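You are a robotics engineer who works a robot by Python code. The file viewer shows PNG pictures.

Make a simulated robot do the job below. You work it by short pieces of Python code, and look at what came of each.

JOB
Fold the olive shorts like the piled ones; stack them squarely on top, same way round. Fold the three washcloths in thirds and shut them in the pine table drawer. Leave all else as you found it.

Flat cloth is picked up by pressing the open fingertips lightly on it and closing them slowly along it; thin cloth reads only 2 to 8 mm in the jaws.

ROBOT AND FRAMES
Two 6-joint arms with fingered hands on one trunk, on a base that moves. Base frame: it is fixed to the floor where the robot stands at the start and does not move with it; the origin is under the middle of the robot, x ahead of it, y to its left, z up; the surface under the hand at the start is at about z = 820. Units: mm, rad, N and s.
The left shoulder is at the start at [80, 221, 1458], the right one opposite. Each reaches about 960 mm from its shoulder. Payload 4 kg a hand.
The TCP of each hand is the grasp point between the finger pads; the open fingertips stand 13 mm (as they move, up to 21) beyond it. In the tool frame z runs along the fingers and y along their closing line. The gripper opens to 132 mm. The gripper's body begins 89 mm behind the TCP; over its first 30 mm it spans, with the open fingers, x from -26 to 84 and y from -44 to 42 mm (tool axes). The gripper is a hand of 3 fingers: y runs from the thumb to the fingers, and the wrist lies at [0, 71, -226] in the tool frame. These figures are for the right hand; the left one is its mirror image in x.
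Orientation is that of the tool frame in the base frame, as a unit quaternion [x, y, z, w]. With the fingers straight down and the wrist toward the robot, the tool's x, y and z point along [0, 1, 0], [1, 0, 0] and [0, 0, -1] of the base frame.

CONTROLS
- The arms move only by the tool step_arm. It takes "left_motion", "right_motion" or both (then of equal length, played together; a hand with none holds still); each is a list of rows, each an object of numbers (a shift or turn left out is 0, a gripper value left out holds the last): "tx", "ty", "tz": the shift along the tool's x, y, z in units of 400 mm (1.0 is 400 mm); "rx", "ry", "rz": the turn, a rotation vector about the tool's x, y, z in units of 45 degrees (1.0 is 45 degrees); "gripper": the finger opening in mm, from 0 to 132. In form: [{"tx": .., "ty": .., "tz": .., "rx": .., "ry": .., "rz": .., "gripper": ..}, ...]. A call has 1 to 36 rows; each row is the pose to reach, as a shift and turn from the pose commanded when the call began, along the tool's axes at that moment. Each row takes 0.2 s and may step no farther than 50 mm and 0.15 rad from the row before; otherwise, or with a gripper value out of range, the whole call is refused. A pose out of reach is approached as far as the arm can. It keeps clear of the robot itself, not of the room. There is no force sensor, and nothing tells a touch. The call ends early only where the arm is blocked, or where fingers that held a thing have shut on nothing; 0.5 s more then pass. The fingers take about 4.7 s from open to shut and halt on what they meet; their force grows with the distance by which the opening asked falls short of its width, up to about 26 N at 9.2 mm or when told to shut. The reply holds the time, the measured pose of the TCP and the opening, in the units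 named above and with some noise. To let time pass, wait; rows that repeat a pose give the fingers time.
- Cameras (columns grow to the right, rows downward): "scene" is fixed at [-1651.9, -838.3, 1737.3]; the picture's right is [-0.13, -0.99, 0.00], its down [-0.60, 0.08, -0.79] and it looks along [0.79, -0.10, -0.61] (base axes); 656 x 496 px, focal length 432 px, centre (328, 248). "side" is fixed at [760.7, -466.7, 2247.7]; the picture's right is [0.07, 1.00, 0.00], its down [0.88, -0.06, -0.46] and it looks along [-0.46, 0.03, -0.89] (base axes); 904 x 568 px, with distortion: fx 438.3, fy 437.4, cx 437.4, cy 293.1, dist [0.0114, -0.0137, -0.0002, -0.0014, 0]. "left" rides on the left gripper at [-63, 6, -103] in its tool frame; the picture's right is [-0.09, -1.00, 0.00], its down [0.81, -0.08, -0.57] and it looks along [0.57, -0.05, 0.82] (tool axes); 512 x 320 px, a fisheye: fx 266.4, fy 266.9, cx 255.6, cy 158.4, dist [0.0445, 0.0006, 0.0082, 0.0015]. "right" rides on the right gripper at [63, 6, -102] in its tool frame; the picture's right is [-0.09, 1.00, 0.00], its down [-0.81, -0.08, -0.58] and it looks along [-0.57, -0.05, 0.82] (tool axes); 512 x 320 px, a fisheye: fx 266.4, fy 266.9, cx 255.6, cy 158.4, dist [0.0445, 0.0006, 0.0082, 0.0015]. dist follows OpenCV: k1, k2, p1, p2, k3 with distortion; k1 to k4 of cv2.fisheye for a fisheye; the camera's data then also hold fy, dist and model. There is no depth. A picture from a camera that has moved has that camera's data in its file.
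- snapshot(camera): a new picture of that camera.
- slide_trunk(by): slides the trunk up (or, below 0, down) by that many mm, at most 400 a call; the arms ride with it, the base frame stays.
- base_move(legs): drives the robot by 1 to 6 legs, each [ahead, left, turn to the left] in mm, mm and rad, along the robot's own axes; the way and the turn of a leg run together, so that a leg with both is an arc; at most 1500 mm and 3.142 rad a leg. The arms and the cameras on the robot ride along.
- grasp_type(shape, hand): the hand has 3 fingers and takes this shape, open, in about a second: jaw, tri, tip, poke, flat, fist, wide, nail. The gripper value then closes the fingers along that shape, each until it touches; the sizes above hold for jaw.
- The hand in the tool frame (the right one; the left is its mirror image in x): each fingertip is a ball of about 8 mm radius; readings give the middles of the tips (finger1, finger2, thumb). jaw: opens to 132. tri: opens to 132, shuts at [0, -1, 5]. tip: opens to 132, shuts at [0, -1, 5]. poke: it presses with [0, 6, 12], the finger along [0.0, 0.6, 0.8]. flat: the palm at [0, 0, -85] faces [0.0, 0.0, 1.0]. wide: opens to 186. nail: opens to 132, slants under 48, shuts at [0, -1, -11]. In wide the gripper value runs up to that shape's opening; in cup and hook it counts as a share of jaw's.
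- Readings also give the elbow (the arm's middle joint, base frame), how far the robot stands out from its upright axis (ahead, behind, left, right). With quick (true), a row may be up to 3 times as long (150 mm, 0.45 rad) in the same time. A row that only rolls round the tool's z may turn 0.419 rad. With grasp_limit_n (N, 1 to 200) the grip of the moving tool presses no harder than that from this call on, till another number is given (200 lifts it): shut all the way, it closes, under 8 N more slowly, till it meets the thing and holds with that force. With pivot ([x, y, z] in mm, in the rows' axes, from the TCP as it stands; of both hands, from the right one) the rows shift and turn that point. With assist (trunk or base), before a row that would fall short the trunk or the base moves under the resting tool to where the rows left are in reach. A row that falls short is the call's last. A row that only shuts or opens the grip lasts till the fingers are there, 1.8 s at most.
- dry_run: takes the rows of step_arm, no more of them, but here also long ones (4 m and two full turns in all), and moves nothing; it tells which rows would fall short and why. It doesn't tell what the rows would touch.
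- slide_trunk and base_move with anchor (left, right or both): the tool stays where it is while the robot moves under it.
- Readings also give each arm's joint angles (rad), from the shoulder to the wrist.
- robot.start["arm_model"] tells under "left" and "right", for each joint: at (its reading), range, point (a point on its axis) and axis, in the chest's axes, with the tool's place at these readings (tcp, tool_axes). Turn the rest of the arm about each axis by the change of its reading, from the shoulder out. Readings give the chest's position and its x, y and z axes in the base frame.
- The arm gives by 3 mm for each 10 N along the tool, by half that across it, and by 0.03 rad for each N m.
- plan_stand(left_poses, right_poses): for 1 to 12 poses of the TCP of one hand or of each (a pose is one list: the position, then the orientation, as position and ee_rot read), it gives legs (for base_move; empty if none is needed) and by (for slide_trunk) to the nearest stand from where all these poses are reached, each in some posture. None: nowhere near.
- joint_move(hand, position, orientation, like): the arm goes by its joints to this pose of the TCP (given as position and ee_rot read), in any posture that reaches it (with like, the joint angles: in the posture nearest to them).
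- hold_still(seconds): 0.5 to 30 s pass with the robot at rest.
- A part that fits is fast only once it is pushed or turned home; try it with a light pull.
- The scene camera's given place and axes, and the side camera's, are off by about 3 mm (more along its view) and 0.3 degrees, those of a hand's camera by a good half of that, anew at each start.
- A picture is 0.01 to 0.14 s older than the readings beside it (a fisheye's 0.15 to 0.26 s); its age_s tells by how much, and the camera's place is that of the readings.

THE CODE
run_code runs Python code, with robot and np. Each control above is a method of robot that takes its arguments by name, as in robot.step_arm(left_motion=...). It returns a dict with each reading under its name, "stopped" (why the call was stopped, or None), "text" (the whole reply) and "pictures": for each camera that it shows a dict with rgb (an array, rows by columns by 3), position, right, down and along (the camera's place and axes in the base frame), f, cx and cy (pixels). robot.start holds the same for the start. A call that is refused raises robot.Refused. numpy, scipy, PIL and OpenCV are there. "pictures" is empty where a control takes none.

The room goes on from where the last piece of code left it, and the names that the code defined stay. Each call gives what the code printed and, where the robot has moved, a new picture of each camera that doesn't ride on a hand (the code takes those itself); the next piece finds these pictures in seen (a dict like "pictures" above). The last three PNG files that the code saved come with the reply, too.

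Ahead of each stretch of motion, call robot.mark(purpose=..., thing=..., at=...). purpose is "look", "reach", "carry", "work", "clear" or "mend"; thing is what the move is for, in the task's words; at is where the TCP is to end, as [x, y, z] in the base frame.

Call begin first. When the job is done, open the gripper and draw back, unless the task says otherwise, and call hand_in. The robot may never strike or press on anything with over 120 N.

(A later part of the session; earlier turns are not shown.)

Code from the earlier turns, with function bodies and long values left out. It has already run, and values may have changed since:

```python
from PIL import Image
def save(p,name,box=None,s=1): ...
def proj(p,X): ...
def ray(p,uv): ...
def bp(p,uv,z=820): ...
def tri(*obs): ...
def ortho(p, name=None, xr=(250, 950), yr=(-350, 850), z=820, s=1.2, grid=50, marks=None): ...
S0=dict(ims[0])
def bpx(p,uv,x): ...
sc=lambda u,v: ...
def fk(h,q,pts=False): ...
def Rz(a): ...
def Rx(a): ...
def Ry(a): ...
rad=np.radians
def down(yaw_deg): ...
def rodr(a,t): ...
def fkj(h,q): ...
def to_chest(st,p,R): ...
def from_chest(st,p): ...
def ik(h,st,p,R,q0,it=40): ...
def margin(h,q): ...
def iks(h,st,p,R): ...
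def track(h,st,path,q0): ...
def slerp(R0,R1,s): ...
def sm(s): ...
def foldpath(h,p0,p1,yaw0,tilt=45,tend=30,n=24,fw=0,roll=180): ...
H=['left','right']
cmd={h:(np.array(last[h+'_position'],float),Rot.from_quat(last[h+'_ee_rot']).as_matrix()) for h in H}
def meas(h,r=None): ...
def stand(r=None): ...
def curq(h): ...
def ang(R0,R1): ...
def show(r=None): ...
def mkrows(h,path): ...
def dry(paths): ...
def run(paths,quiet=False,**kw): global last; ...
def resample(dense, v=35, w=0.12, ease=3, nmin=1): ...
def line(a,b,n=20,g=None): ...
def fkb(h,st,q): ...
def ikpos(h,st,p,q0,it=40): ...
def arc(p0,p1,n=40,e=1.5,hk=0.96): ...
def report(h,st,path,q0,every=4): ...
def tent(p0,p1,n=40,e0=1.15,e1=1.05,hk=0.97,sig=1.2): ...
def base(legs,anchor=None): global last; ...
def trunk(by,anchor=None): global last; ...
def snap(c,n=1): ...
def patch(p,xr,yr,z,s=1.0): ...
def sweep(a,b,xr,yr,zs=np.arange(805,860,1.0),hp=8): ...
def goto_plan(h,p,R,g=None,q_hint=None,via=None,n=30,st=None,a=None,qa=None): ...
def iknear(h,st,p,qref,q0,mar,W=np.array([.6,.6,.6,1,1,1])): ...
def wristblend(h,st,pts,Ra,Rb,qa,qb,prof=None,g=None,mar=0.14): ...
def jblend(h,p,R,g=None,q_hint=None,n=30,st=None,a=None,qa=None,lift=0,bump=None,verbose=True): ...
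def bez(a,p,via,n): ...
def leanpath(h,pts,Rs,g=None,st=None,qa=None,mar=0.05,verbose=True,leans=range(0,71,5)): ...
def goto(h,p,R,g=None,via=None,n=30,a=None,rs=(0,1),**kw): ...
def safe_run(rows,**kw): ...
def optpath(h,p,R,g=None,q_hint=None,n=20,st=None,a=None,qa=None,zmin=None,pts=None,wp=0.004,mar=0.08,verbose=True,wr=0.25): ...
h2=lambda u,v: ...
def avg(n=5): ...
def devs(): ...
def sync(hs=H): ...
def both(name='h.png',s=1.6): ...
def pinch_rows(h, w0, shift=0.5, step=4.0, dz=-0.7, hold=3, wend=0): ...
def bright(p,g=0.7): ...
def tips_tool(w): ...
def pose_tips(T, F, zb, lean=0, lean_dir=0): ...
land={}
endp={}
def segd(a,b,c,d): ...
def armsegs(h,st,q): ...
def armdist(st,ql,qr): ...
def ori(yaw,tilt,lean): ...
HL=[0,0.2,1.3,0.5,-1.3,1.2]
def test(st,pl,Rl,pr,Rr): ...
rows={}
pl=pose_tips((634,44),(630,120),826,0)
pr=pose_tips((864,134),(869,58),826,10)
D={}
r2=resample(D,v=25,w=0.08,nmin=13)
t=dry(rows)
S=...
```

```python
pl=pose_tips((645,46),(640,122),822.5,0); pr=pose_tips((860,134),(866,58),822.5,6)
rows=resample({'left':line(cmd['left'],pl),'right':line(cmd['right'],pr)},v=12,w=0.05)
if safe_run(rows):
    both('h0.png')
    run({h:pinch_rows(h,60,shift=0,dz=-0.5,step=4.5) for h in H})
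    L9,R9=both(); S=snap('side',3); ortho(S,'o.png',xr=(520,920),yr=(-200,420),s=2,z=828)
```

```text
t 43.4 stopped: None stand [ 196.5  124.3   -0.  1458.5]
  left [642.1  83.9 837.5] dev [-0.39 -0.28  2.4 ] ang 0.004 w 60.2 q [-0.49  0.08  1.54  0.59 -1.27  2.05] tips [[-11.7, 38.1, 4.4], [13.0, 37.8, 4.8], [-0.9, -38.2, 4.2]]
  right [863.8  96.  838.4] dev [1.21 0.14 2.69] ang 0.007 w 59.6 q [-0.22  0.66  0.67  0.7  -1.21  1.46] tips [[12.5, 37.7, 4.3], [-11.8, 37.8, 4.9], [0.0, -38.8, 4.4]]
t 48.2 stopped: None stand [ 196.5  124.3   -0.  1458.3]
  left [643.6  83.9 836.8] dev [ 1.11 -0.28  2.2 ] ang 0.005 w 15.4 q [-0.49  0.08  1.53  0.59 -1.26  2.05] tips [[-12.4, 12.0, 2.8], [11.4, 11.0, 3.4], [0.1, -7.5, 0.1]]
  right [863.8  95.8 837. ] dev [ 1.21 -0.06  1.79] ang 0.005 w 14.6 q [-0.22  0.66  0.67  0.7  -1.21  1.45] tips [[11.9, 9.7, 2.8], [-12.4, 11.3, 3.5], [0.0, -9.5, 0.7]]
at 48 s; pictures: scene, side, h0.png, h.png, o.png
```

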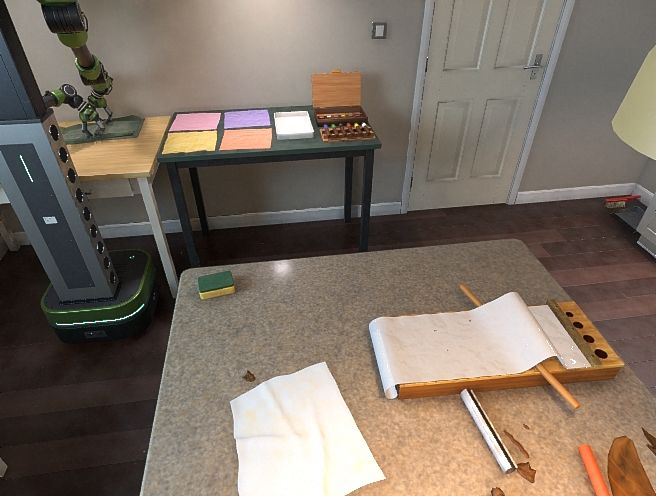

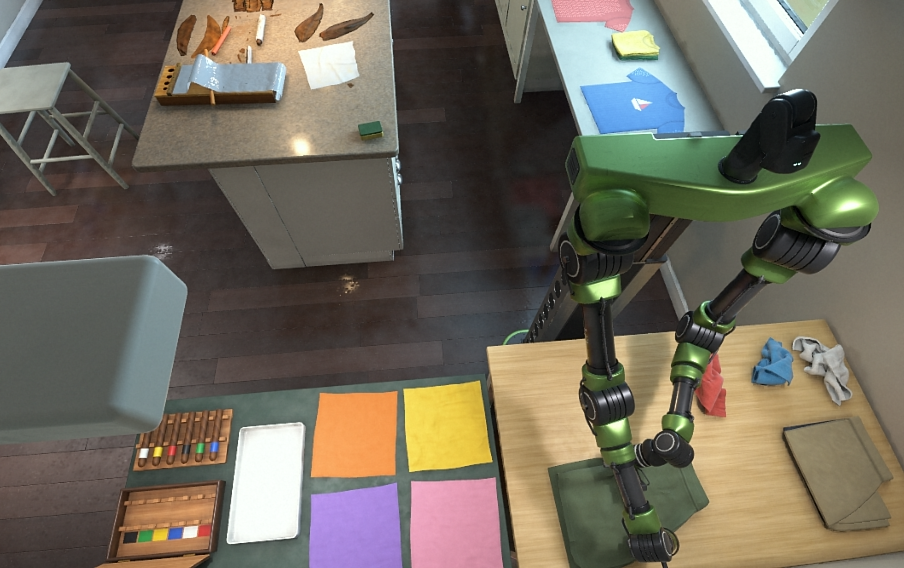

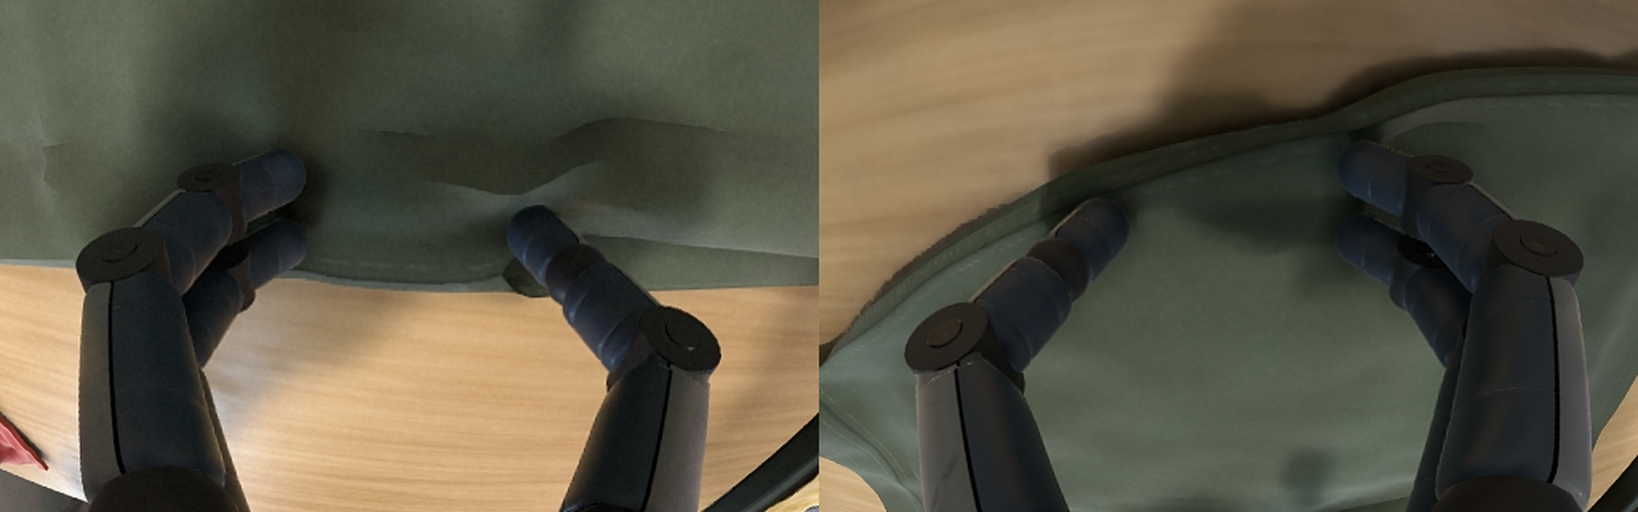

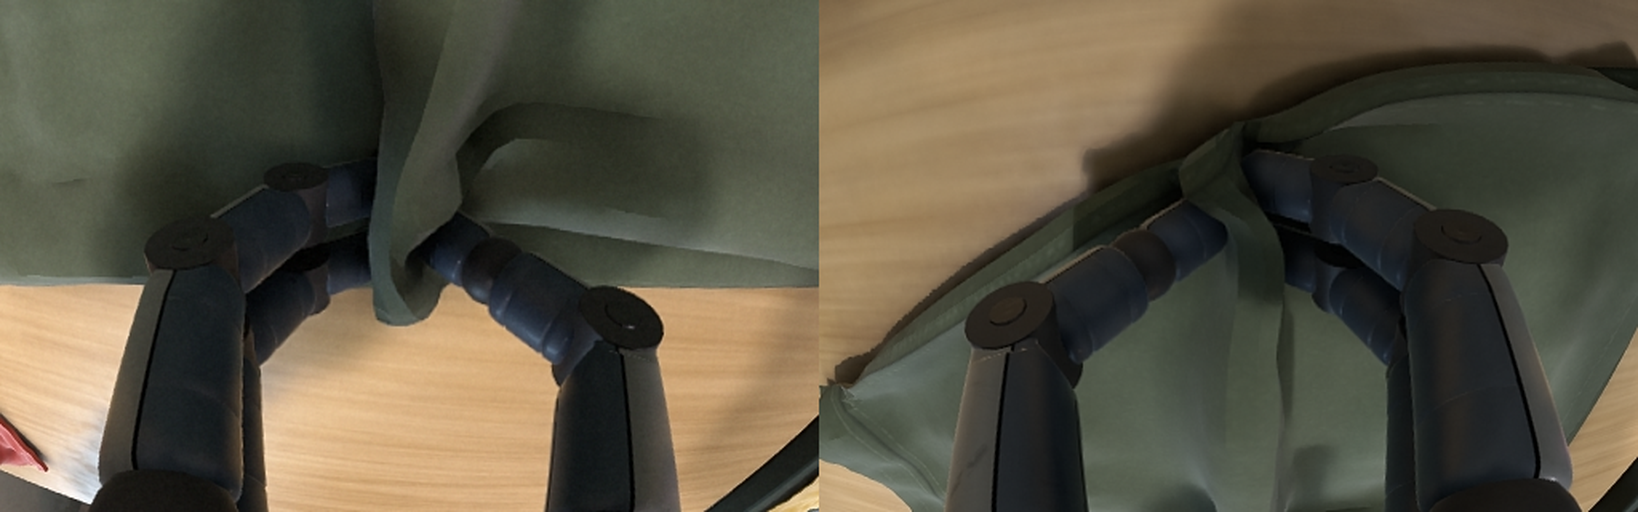

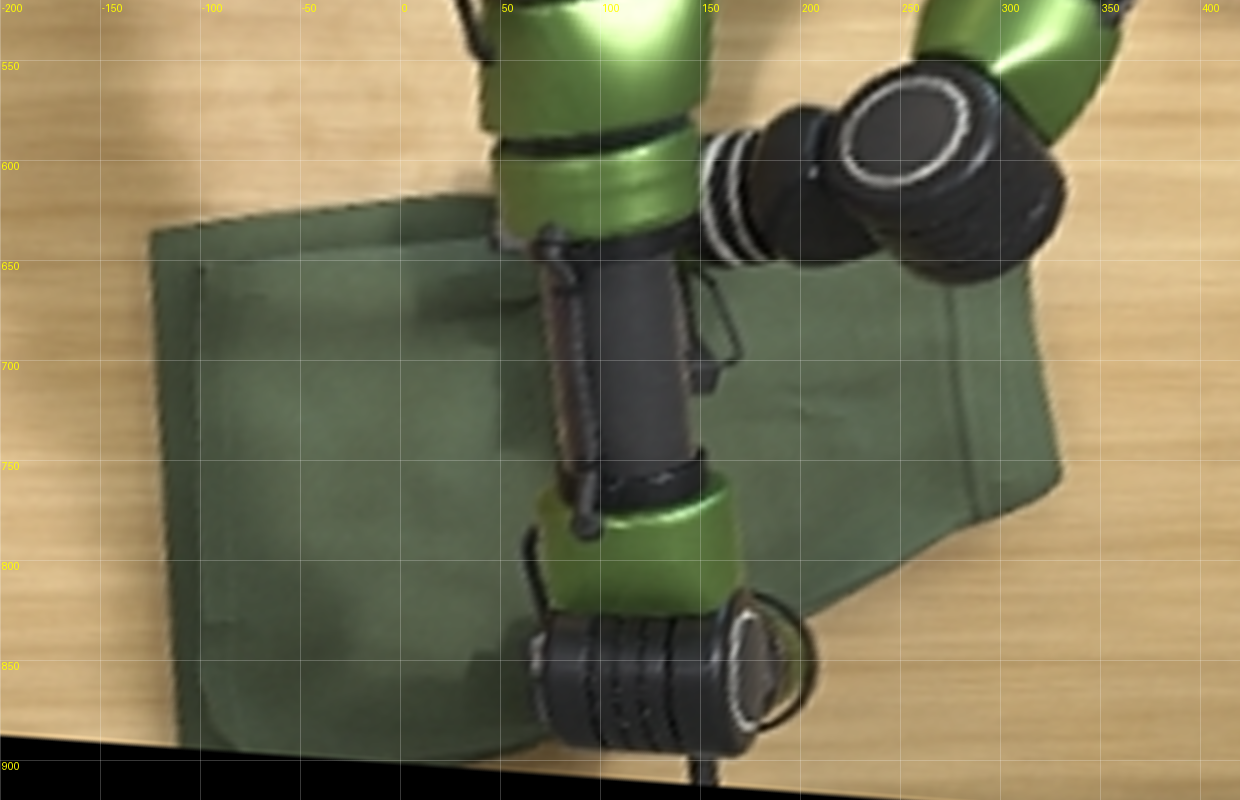

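```python
def checkpair(st,Dl,Dr,ql=None,qr=None,name=''):
    a,ea=track('left',st,Dl,curq('left') if ql is None else ql); b,eb=track('right',st,Dr,curq('right') if qr is None else qr)
    d=[armdist(st,x,y) for x,y in zip(a,b)]
    print(name,'errL %.3f errR %.3f'%(ea.max(),eb.max()),'marL',np.min([margin('left',q) for q in a],0),'marR',np.min([margin('right',q) for q in b],0),'dist %.0f'%min(d))
    return a[-1],b[-1],max(ea.max(),eb.max())<6e-3
mid0=(cmd['left'][0]+cmd['right'][0])/2; half=(cmd['right'][0]-cmd['left'][0])/2; print(mid0,half)
G0={h:cmd[h] for h in H}
D={h:[] for h in H}
for s in np.linspace(0,1,41):
    z=305*np.sin(s*np.pi/2)**1.0; a=-rad(48)*sm((s-0.3)/0.7); m=mid0+np.array([25*sm((s-0.3)/0.7),-15*sm((s-0.3)/0.7),z])
    u=sm((s-0.15)/0.85)
    D['left'].append((m-Rz(a)@half,Rz(a)@Ry(-rad(10)*u)@Rx(rad(30)*u)@G0['left'][1],None))
    D['right'].append((m+Rz(a)@half,Rz(a)@Ry(-rad(15)*u)@Rx(rad(22)*u)@G0['right'][1],None))
ql,qr,ok=checkpair(stand(),D['left'],D['right'])
print(D['left'][-1][0],D['right'][-1][0])
rows=resample(D,v=25,w=0.09); print(len(rows['left']))
robot.mark(purpose='work',thing='olive shorts',at=rows['right'][-1][0].round().tolist())
if ok and safe_run(rows):
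    L9,R9=both(); S=snap('side',2); save(S,'s.png',(470,300,904,568),2.8); C=snap('scene',3); save(C,'c.png',(20,20,180,180),6)
```

```text
[752.54  90.02 834.91] [110.05   5.84   0.3 ]
 errL 0.429 errR 0.001 marL [1.31 1.22 0.4  2.27 0.   0.7 ] marR [1.64 1.46 0.56 2.14 0.41 0.64] dist 119
[ 699.56  152.9  1139.6 ] [ 855.52   -2.85 1140.21]
19
at 48 s; pictures: none, as the robot has not moved
```

```python
def liftplan(A,tl,ll,dx,dy=-15,tr=25,lr=15,Z=302):
    D={h:[] for h in H}
    for s in np.linspace(0,1,31):
        z=Z*np.sin(s*np.pi/2); v=sm((s-0.3)/0.7); a=-rad(A)*v; m=mid0+np.array([dx*v,dy*v,z]); u=sm((s-0.1)/0.8)
        D['left'].append((m-Rz(a)@half,Rz(a)@Ry(-rad(ll)*u)@Rx(rad(tl)*u)@G0['left'][1],None))
        D['right'].append((m+Rz(a)@half,Rz(a)@Ry(-rad(lr)*u)@Rx(rad(tr)*u)@G0['right'][1],None))
    return D
for A,tl,ll,dx in [(20,15,15,30),(20,25,25,30),(30,25,25,40),(30,40,25,40),(48,50,25,50),(48,60,20,50),(40,45,30,50)]:
    D=liftplan(A,tl,ll,dx); checkpair(stand(),D['left'],D['right'],name=str((A,tl,ll,dx)))
```

```text
(20, 15, 15, 30) errL 0.079 errR 0.001 marL [1.28 1.22 0.41 2.27 0.   0.7 ] marR [1.64 1.53 0.66 1.94 0.42 1.07] dist 124
(20, 25, 25, 30) errL 0.001 errR 0.001 marL [1.16 1.22 0.35 2.27 0.07 0.71] marR [1.64 1.53 0.66 1.94 0.42 1.07] dist 119
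(30, 25, 25, 40) errL 0.001 errR 0.001 marL [1.22 1.22 0.33 2.27 0.03 0.71] marR [1.64 1.53 0.66 2.01 0.43 0.95] dist 121
(30, 40, 25, 40) errL 0.001 errR 0.001 marL [1.1  1.22 0.39 2.27 0.06 0.69] marR [1.64 1.53 0.66 2.01 0.43 0.95] dist 111
(48, 50, 25, 50) errL 0.001 errR 0.001 marL [1.11 1.22 0.34 2.27 0.07 0.69] marR [1.64 1.48 0.63 2.07 0.44 0.69] dist 107
(48, 60, 20, 50) errL 0.001 errR 0.001 marL [1.06 1.22 0.43 2.27 0.01 0.68] marR [1.64 1.48 0.63 2.07 0.44 0.69] dist 98
(40, 45, 30, 50) errL 0.001 errR 0.001 marL [1.11 1.22 0.33 2.27 0.14 0.7 ] marR [1.64 1.52 0.66 2.05 0.43 0.81] dist 110
at 48 s; pictures: none, as the robot has not moved
```

```python
for A,tl,ll,dx,tr in [(25,10,35,35,25),(30,15,35,40,30),(20,5,30,30,25)]:
    D=liftplan(A,tl,ll,dx,tr=tr); checkpair(stand(),D['left'],D['right'],name=str((A,tl,ll,dx)))
D=liftplan(25,10,35,35); ql,qr,ok=checkpair(stand(),D['left'],D['right'])
rows=resample(D,v=25,w=0.09); print(len(rows['left']))
robot.mark(purpose='work',thing='olive shorts',at=rows['right'][-1][0].round().tolist())
if ok and safe_run(rows):
    L9,R9=both(); S=snap('side',2); save(S,'s.png',(470,300,904,568),2.8); C=snap('scene',3); save(C,'c.png',(20,20,180,180),6)
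```

```text
(25, 10, 35, 35) errL 0.001 errR 0.001 marL [1.28 1.22 0.22 2.27 0.25 0.75] marR [1.64 1.53 0.66 1.98 0.42 1.01] dist 129
(30, 15, 35, 40) errL 0.001 errR 0.001 marL [1.26 1.22 0.23 2.27 0.21 0.74] marR [1.64 1.53 0.66 1.92 0.43 1.  ] dist 130
(20, 5, 30, 30) errL 0.001 errR 0.001 marL [1.3  1.22 0.25 2.27 0.21 0.75] marR [1.64 1.53 0.66 1.94 0.42 1.07] dist 131
 errL 0.001 errR 0.001 marL [1.28 1.22 0.22 2.27 0.25 0.75] marR [1.64 1.53 0.66 1.98 0.42 1.01] dist 129
16
t 52.1 stopped: None stand [ 196.5  124.3   -0.  1458.3]
  left [ 687.   116.  1136.1] dev [ 1.67 -0.24 -0.5 ] ang 0.006 w 13.2 q [-0.46  0.11  2.33  0.49 -1.75  1.77] tips [[-11.5, 10.1, 4.5], [12.4, 10.4, 3.3], [0.1, -7.5, 0.1]]
  right [ 889.8   33.7 1137.1] dev [ 0.05 -0.11 -0.11] ang 0.004 w 13.4 q [-0.04  0.43  1.77  0.84 -1.39  1.99] tips [[11.9, 9.7, 2.8], [-12.4, 11.3, 3.5], [-0.7, -7.9, 0.3]]
at 53 s; pictures: scene, side, h.png, s.png, c.png
```

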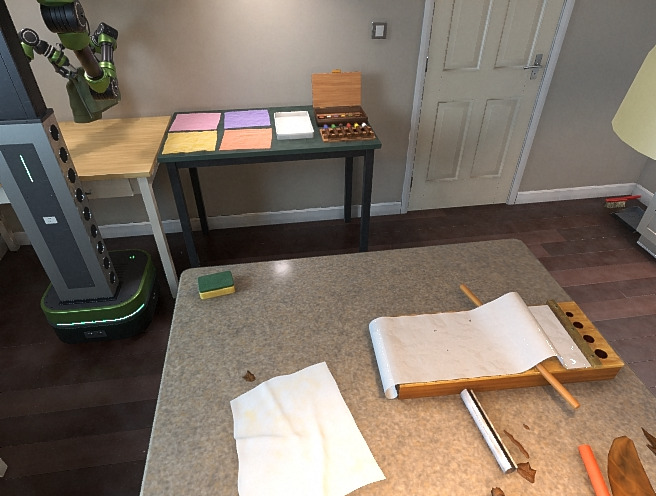

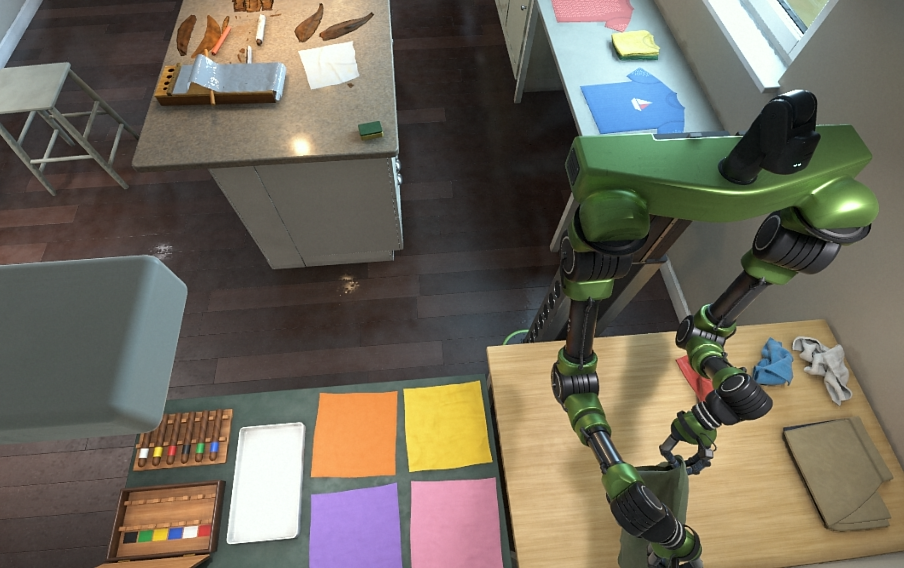

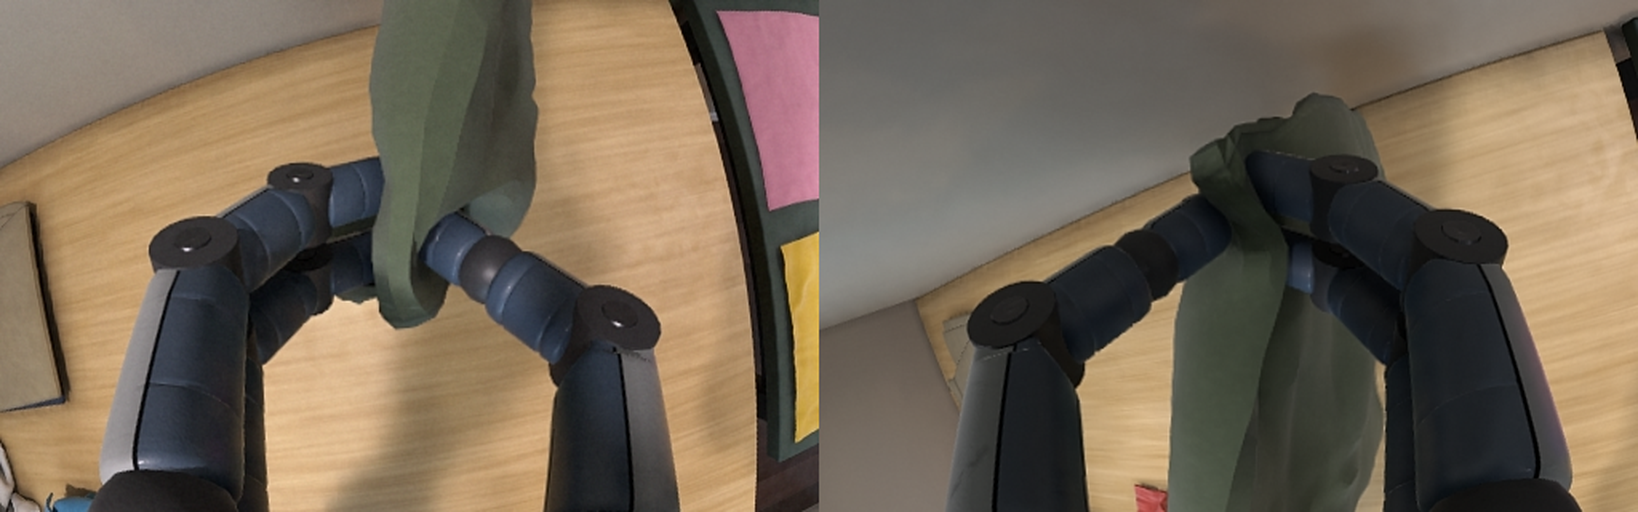

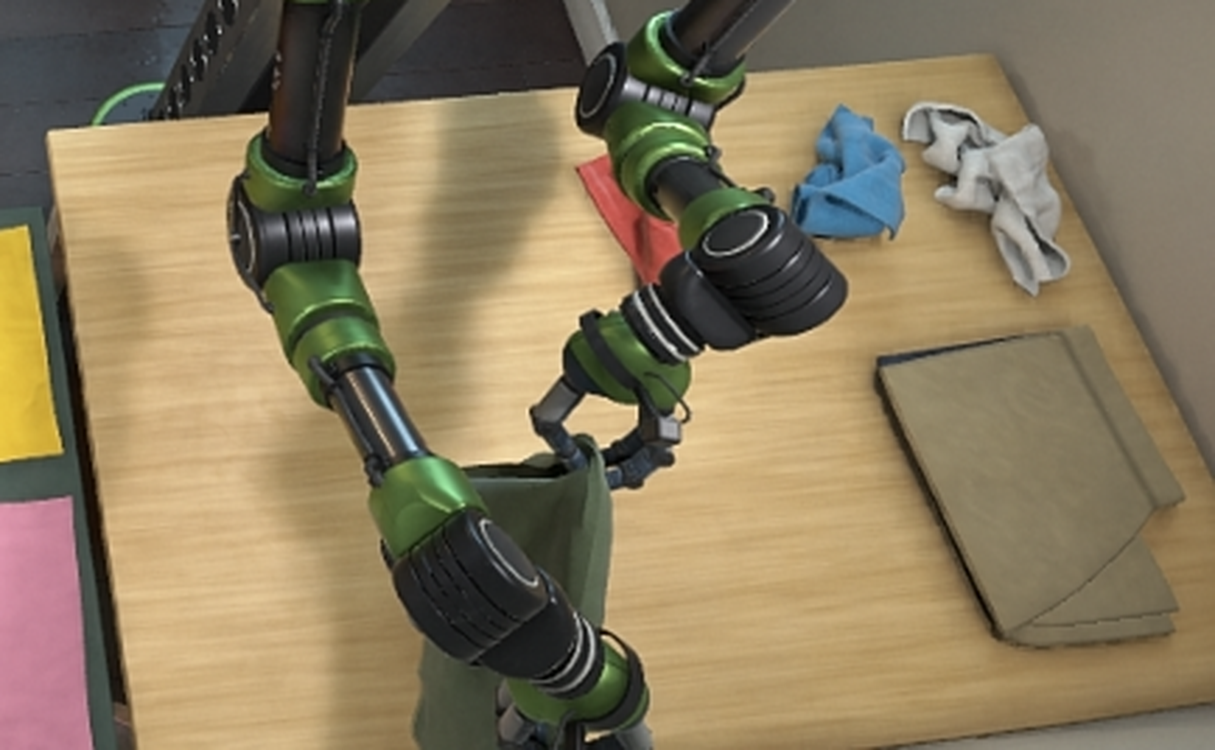

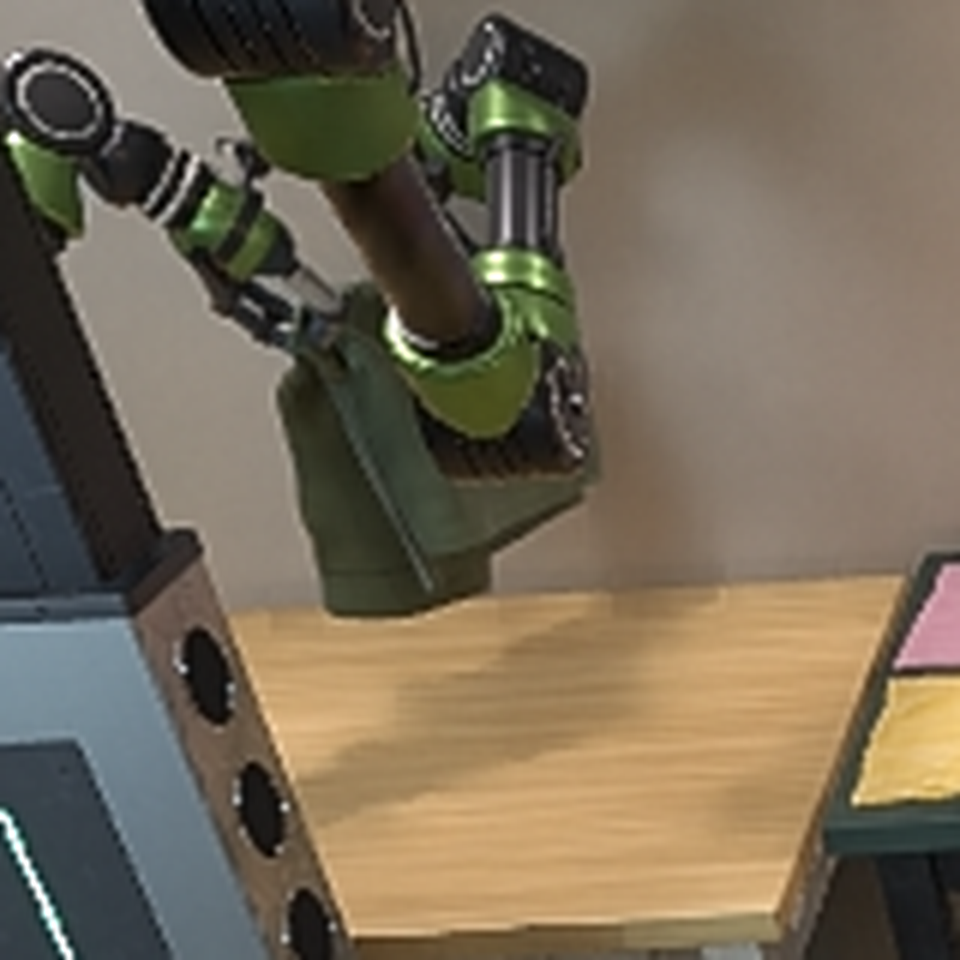

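```python
c6=lambda u,v:(20+u/6-.42,20+v/6-.42); s28=lambda u,v:(470+u/2.8-.32,300+v/2.8-.32)
print('hem inner',tri((C,c6(432,552)),(S,s28(425,470))),'hem outer',tri((C,c6(597,485)),(S,s28(415,730))))
for st in [(105,320,rad(50),1458),(105,340,rad(50),1458),(115,350,rad(48),1458),(105,360,rad(52),1458)]:
    print(np.array(st))
    print('  top',test(st,[595,915,1125],ori(94,55,10),[815,931,1125],ori(-86,40,20))[0],'| touch',test(st,[595,915,1065],ori(94,55,10),[815,931,1065],ori(-86,40,20))[0],'| end',test(st,[612,654,875],ori(94,45,0),[832,670,875],ori(-86,28,15))[0])
```

```text
hem inner (array([657.19,  61.08, 947.95]), [9.368729775368044, 9.368729775367884]) hem outer (array([877.21,  -7.45, 930.41]), [1.6208320483209877, 1.6208320483209353])
[ 105.    320.      0.87 1458.  ]
  top L e0.00 m0.35 R e0.00 m0.70 d193 | touch L e0.00 m0.49 R e0.00 m0.39 d190 | end L e0.00 m0.27 R e0.00 m0.87 d129
[ 105.    340.      0.87 1458.  ]
  top L e0.00 m0.33 R e0.00 m0.83 d192 | touch L e0.00 m0.47 R e0.00 m0.62 d189 | end L e0.00 m0.28 R e0.00 m0.93 d124
[ 115.    350.      0.84 1458.  ]
  top L e0.00 m0.27 R e0.00 m0.89 d193 | touch L e0.00 m0.41 R e0.00 m0.69 d190 | end L e0.00 m0.59 R e0.00 m0.97 d124
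[ 105.    360.      0.91 1458.  ]
  top L e0.00 m0.32 R e0.00 m0.99 d190 | touch L e0.00 m0.47 R e0.00 m0.83 d188 | end L e0.02 m0.05 R e0.00 m0.94 d120
at 53 s; pictures: none, as the robot has not moved
```

```python
def arcleg(dx,dy,th):
    if abs(th)<1e-6: return [float(dx),float(dy),0.]
    V=np.array([[np.sin(th),-(1-np.cos(th))],[1-np.cos(th),np.sin(th)]])/th
    a,l=np.linalg.solve(V,[dx,dy]); return [float(a),float(l),float(th)]
robot.mark(purpose='carry',thing='olive shorts',at=[832,670,875])
base([[-88,95,0],arcleg(0,96,rad(49))])
L9,R9=both(); S=snap('side',2); save(S,'s.png',(560,260,904,568),3.2)
```

```text
t 57.0 stopped: None stand [ 108.5   317.1     0.87 1458.3 ]
  left [ 432.5  686.4 1136. ] dev [0. 0. 0.] ang 0.0 w 12.0 q [-0.46  0.11  2.33  0.5  -1.75  1.77] tips [[-11.5, 10.1, 4.5], [12.4, 11.1, 2.3], [0.1, -7.5, 0.1]]
  right [ 626.4  788.3 1137.1] dev [0. 0. 0.] ang 0.0 w 13.2 q [-0.04  0.43  1.78  0.84 -1.39  1.98] tips [[12.5, 9.1, 2.4], [-12.0, 9.6, 3.2], [-0.7, -7.9, 0.3]]
at 58 s; pictures: scene, side, h.png, s.png
```

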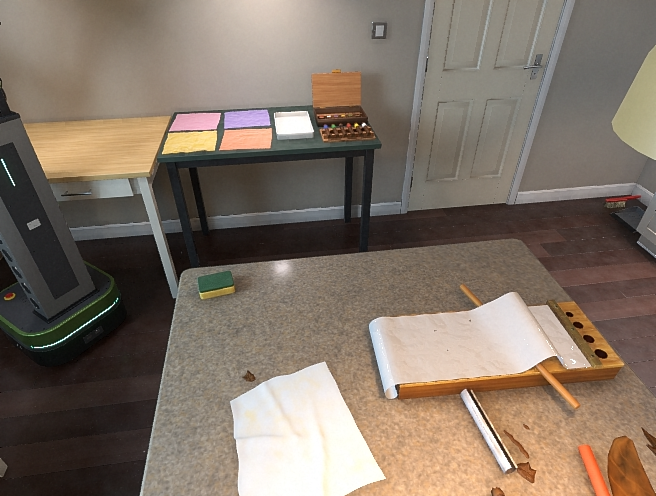

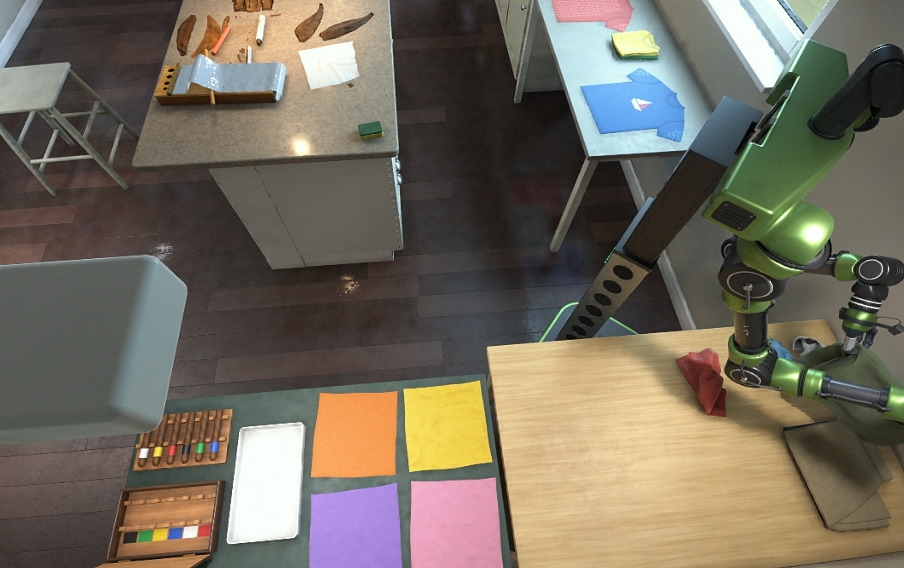

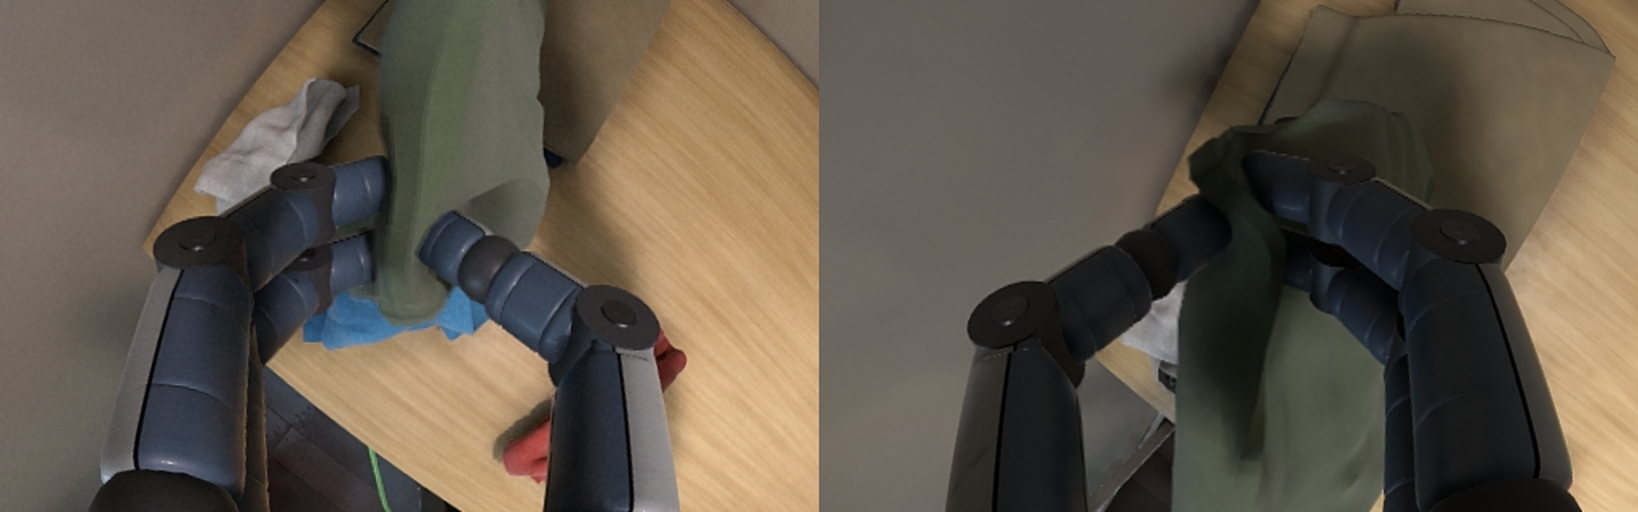

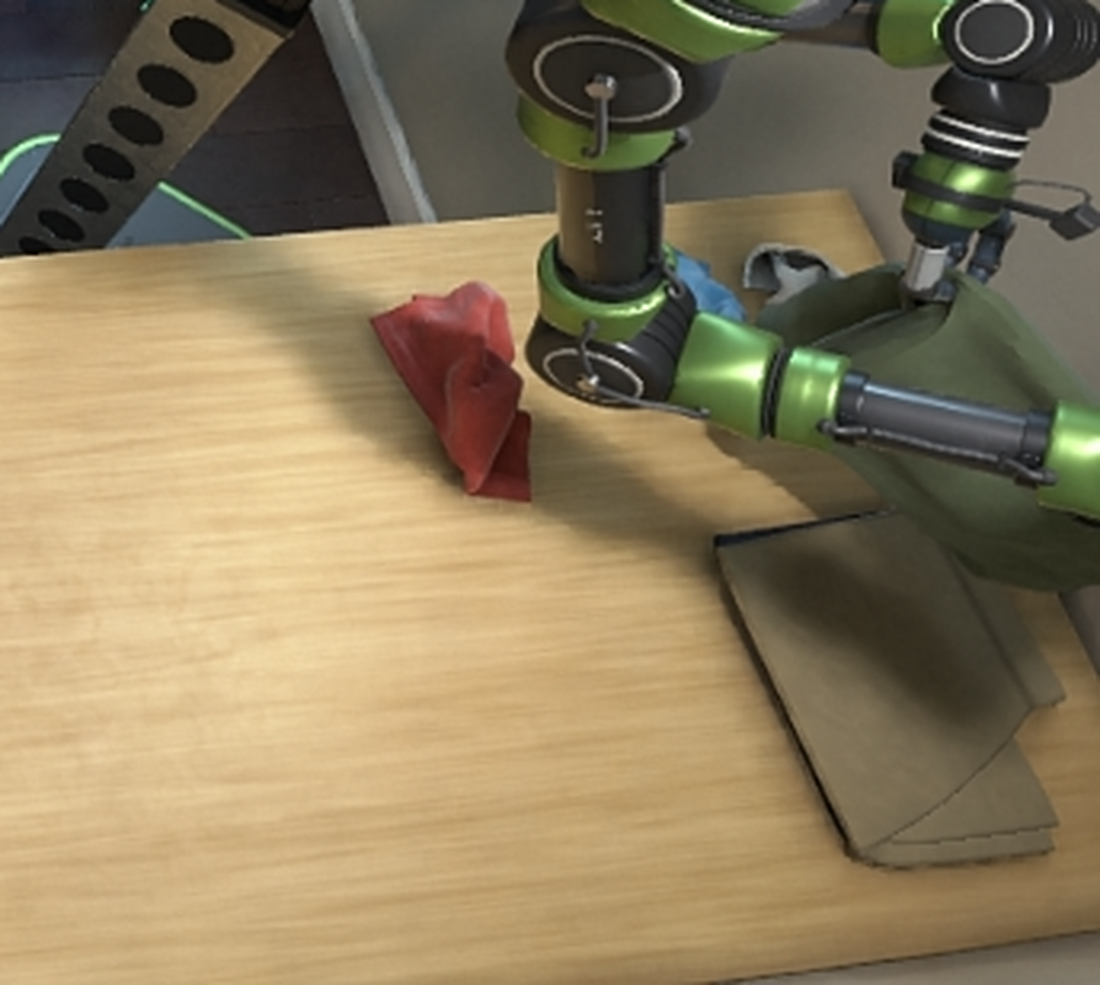

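```python
R9=snap('right',5); L9=snap('left',5)
save(bright(R9),'r.png',(230,0,512,200),4.5)
a=ortho(bright(R9),None,xr=(520,940),yr=(580,1020),s=1.8,z=845); b=ortho(bright(L9),None,xr=(520,940),yr=(580,1020),s=1.8,z=845)
Image.fromarray(np.hstack([np.array(a),np.array(b)])).save('o.png')
ortho(S0,'o2.png',xr=(520,940),yr=(580,1020),s=1.8,z=845)
```

```text
at 61 s; pictures: r.png, o.png, o2.png
```

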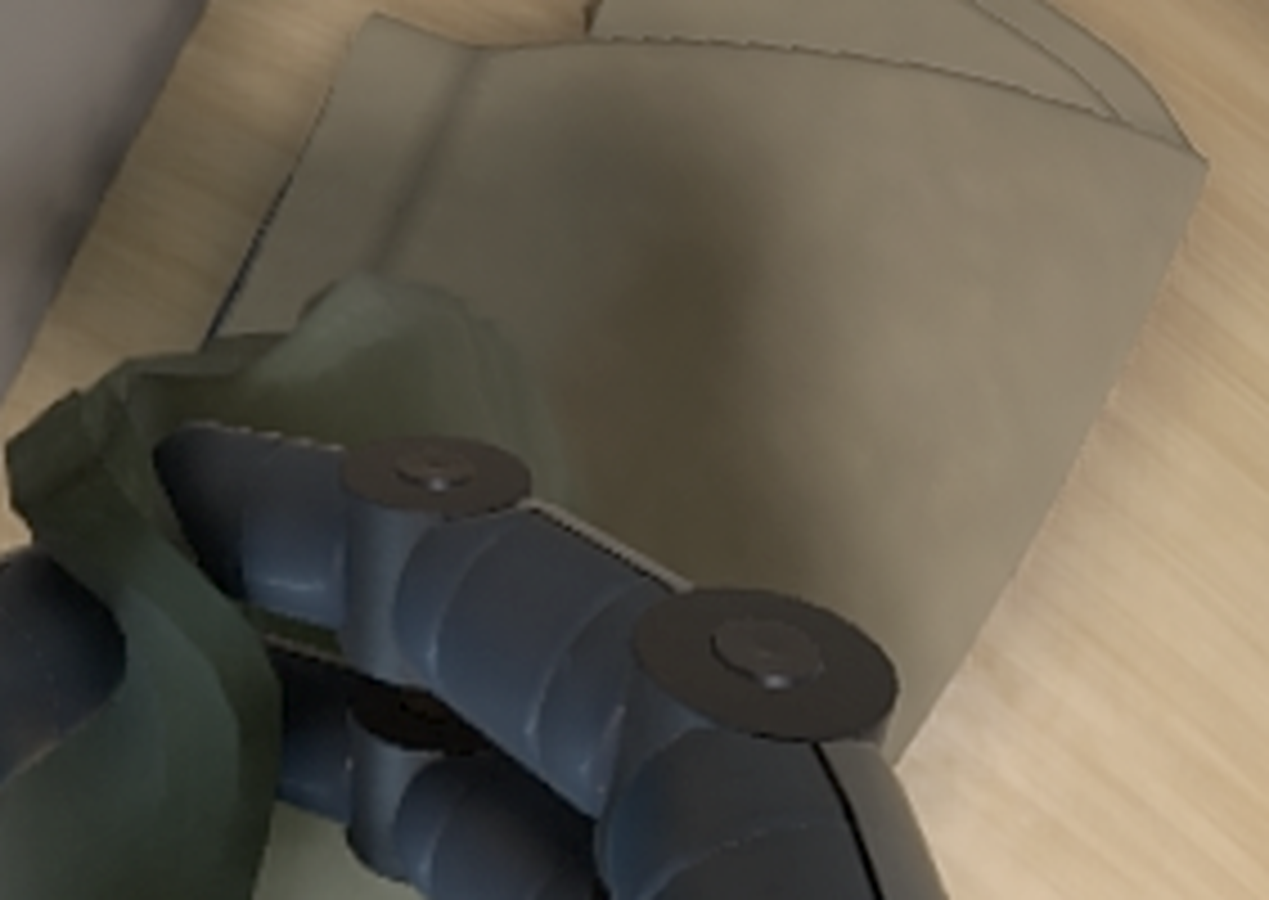

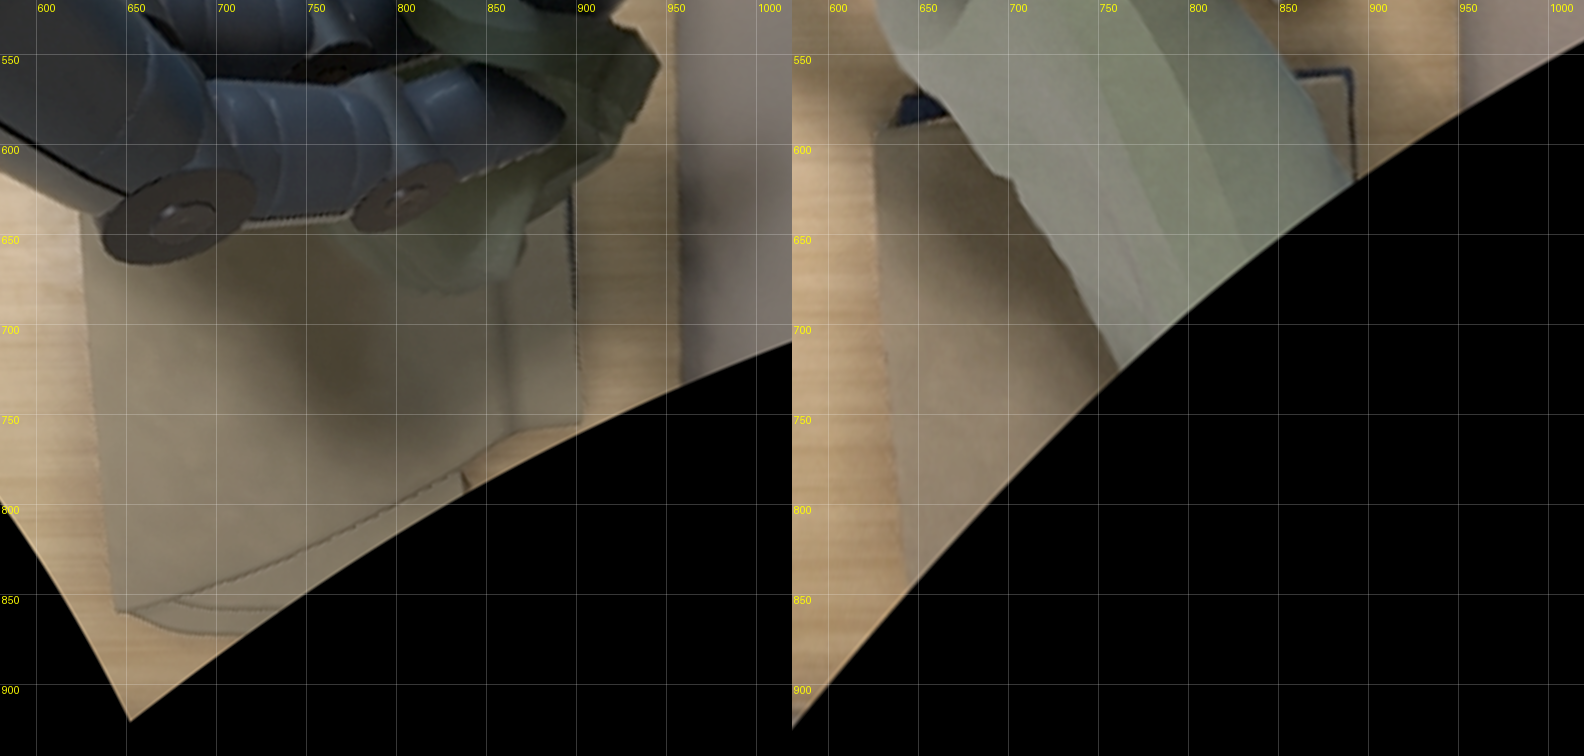

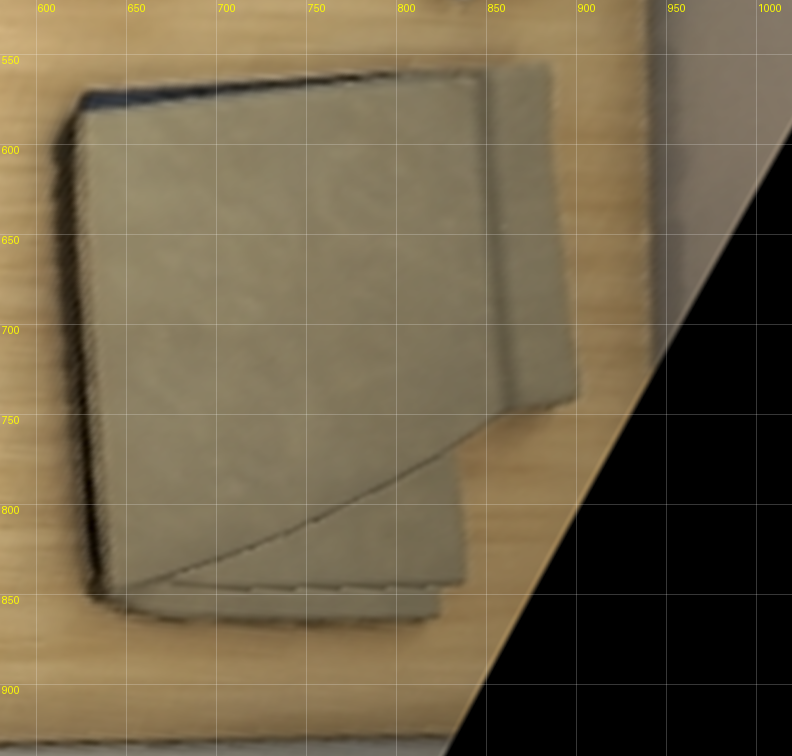

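```python
st=stand(); hd=rad(4.4); ex=np.array([np.cos(hd),np.sin(hd),0]); ey=np.array([-np.sin(hd),np.cos(hd),0])
endL=np.array([618,648,0.]); sepv=ex*220
def pairpose(s,z,tl,tr,ll=10,lr=18):
    p=endL+ey*s+np.array([0,0,z])
    return {'left':(p,Rz(hd)@ori(90,tl,ll),None),'right':(p+sepv,Rz(hd)@ori(-90,tr,lr),None)}
T=pairpose(258,1112,58,52)
m0=(cmd['left'][0]+cmd['right'][0])/2; m1=(T['left'][0]+T['right'][0])/2
v0=(cmd['right'][0]-cmd['left'][0])/2; a0=np.arctan2(v0[1],v0[0])
D={h:[] for h in H}
for s,m in zip(np.linspace(0,1,31),bez(m0,m1,[m1[0]-10,m1[1]-90,m0[2]],30)):
    a=a0+(hd-a0)*sm(s*1.2); v=np.array([np.cos(a),np.sin(a),0])*110
    for h,sg in (('left',-1),('right',1)): D[h].append((m+sg*v,slerp(cmd[h][1],T[h][1],sm(s*1.1)),None))
ql,qr,ok=checkpair(st,D['left'],D['right'])
rows=resample(D,v=25,w=0.08,ease=4); print(len(rows['left']),T['left'][0],T['right'][0])
if ok and safe_run(rows):
    L10,R10=both(); S=snap('side',3); save(bright(S),'s.png',(700,330,904,568),4.5)
```

```text
errL 0.001 errR 0.001 marL [1.32 1.27 0.23 2.36 0.18 1.23] marR [1.73 1.2  0.43 1.14 0.62 1.02] dist 205
17 [ 598.21  905.24 1112.  ] [ 817.56  922.12 1112.  ]
t 65.0 stopped: None stand [ 108.5   317.2     0.87 1458.2 ]
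  left [ 599.   905.5 1111.2] dev [ 0.79  0.26 -0.8 ] ang 0.003 w 10.4 q [-0.5   0.78  1.12 -0.26 -1.63  1.26] tips [[-11.6, 10.2, 5.0], [11.8, 11.3, 3.9], [0.2, -6.6, 0.2]]
  right [ 820.   924.3 1110.3] dev [ 2.44  2.18 -1.7 ] ang 0.006 w 12.9 q [ 0.1   0.99  0.43  1.73 -0.9   1.03] tips [[12.5, 9.1, 2.4], [-12.0, 9.6, 3.2], [-0.7, -7.9, 0.3]]
at 66 s; pictures: scene, side, h.png, s.png
```

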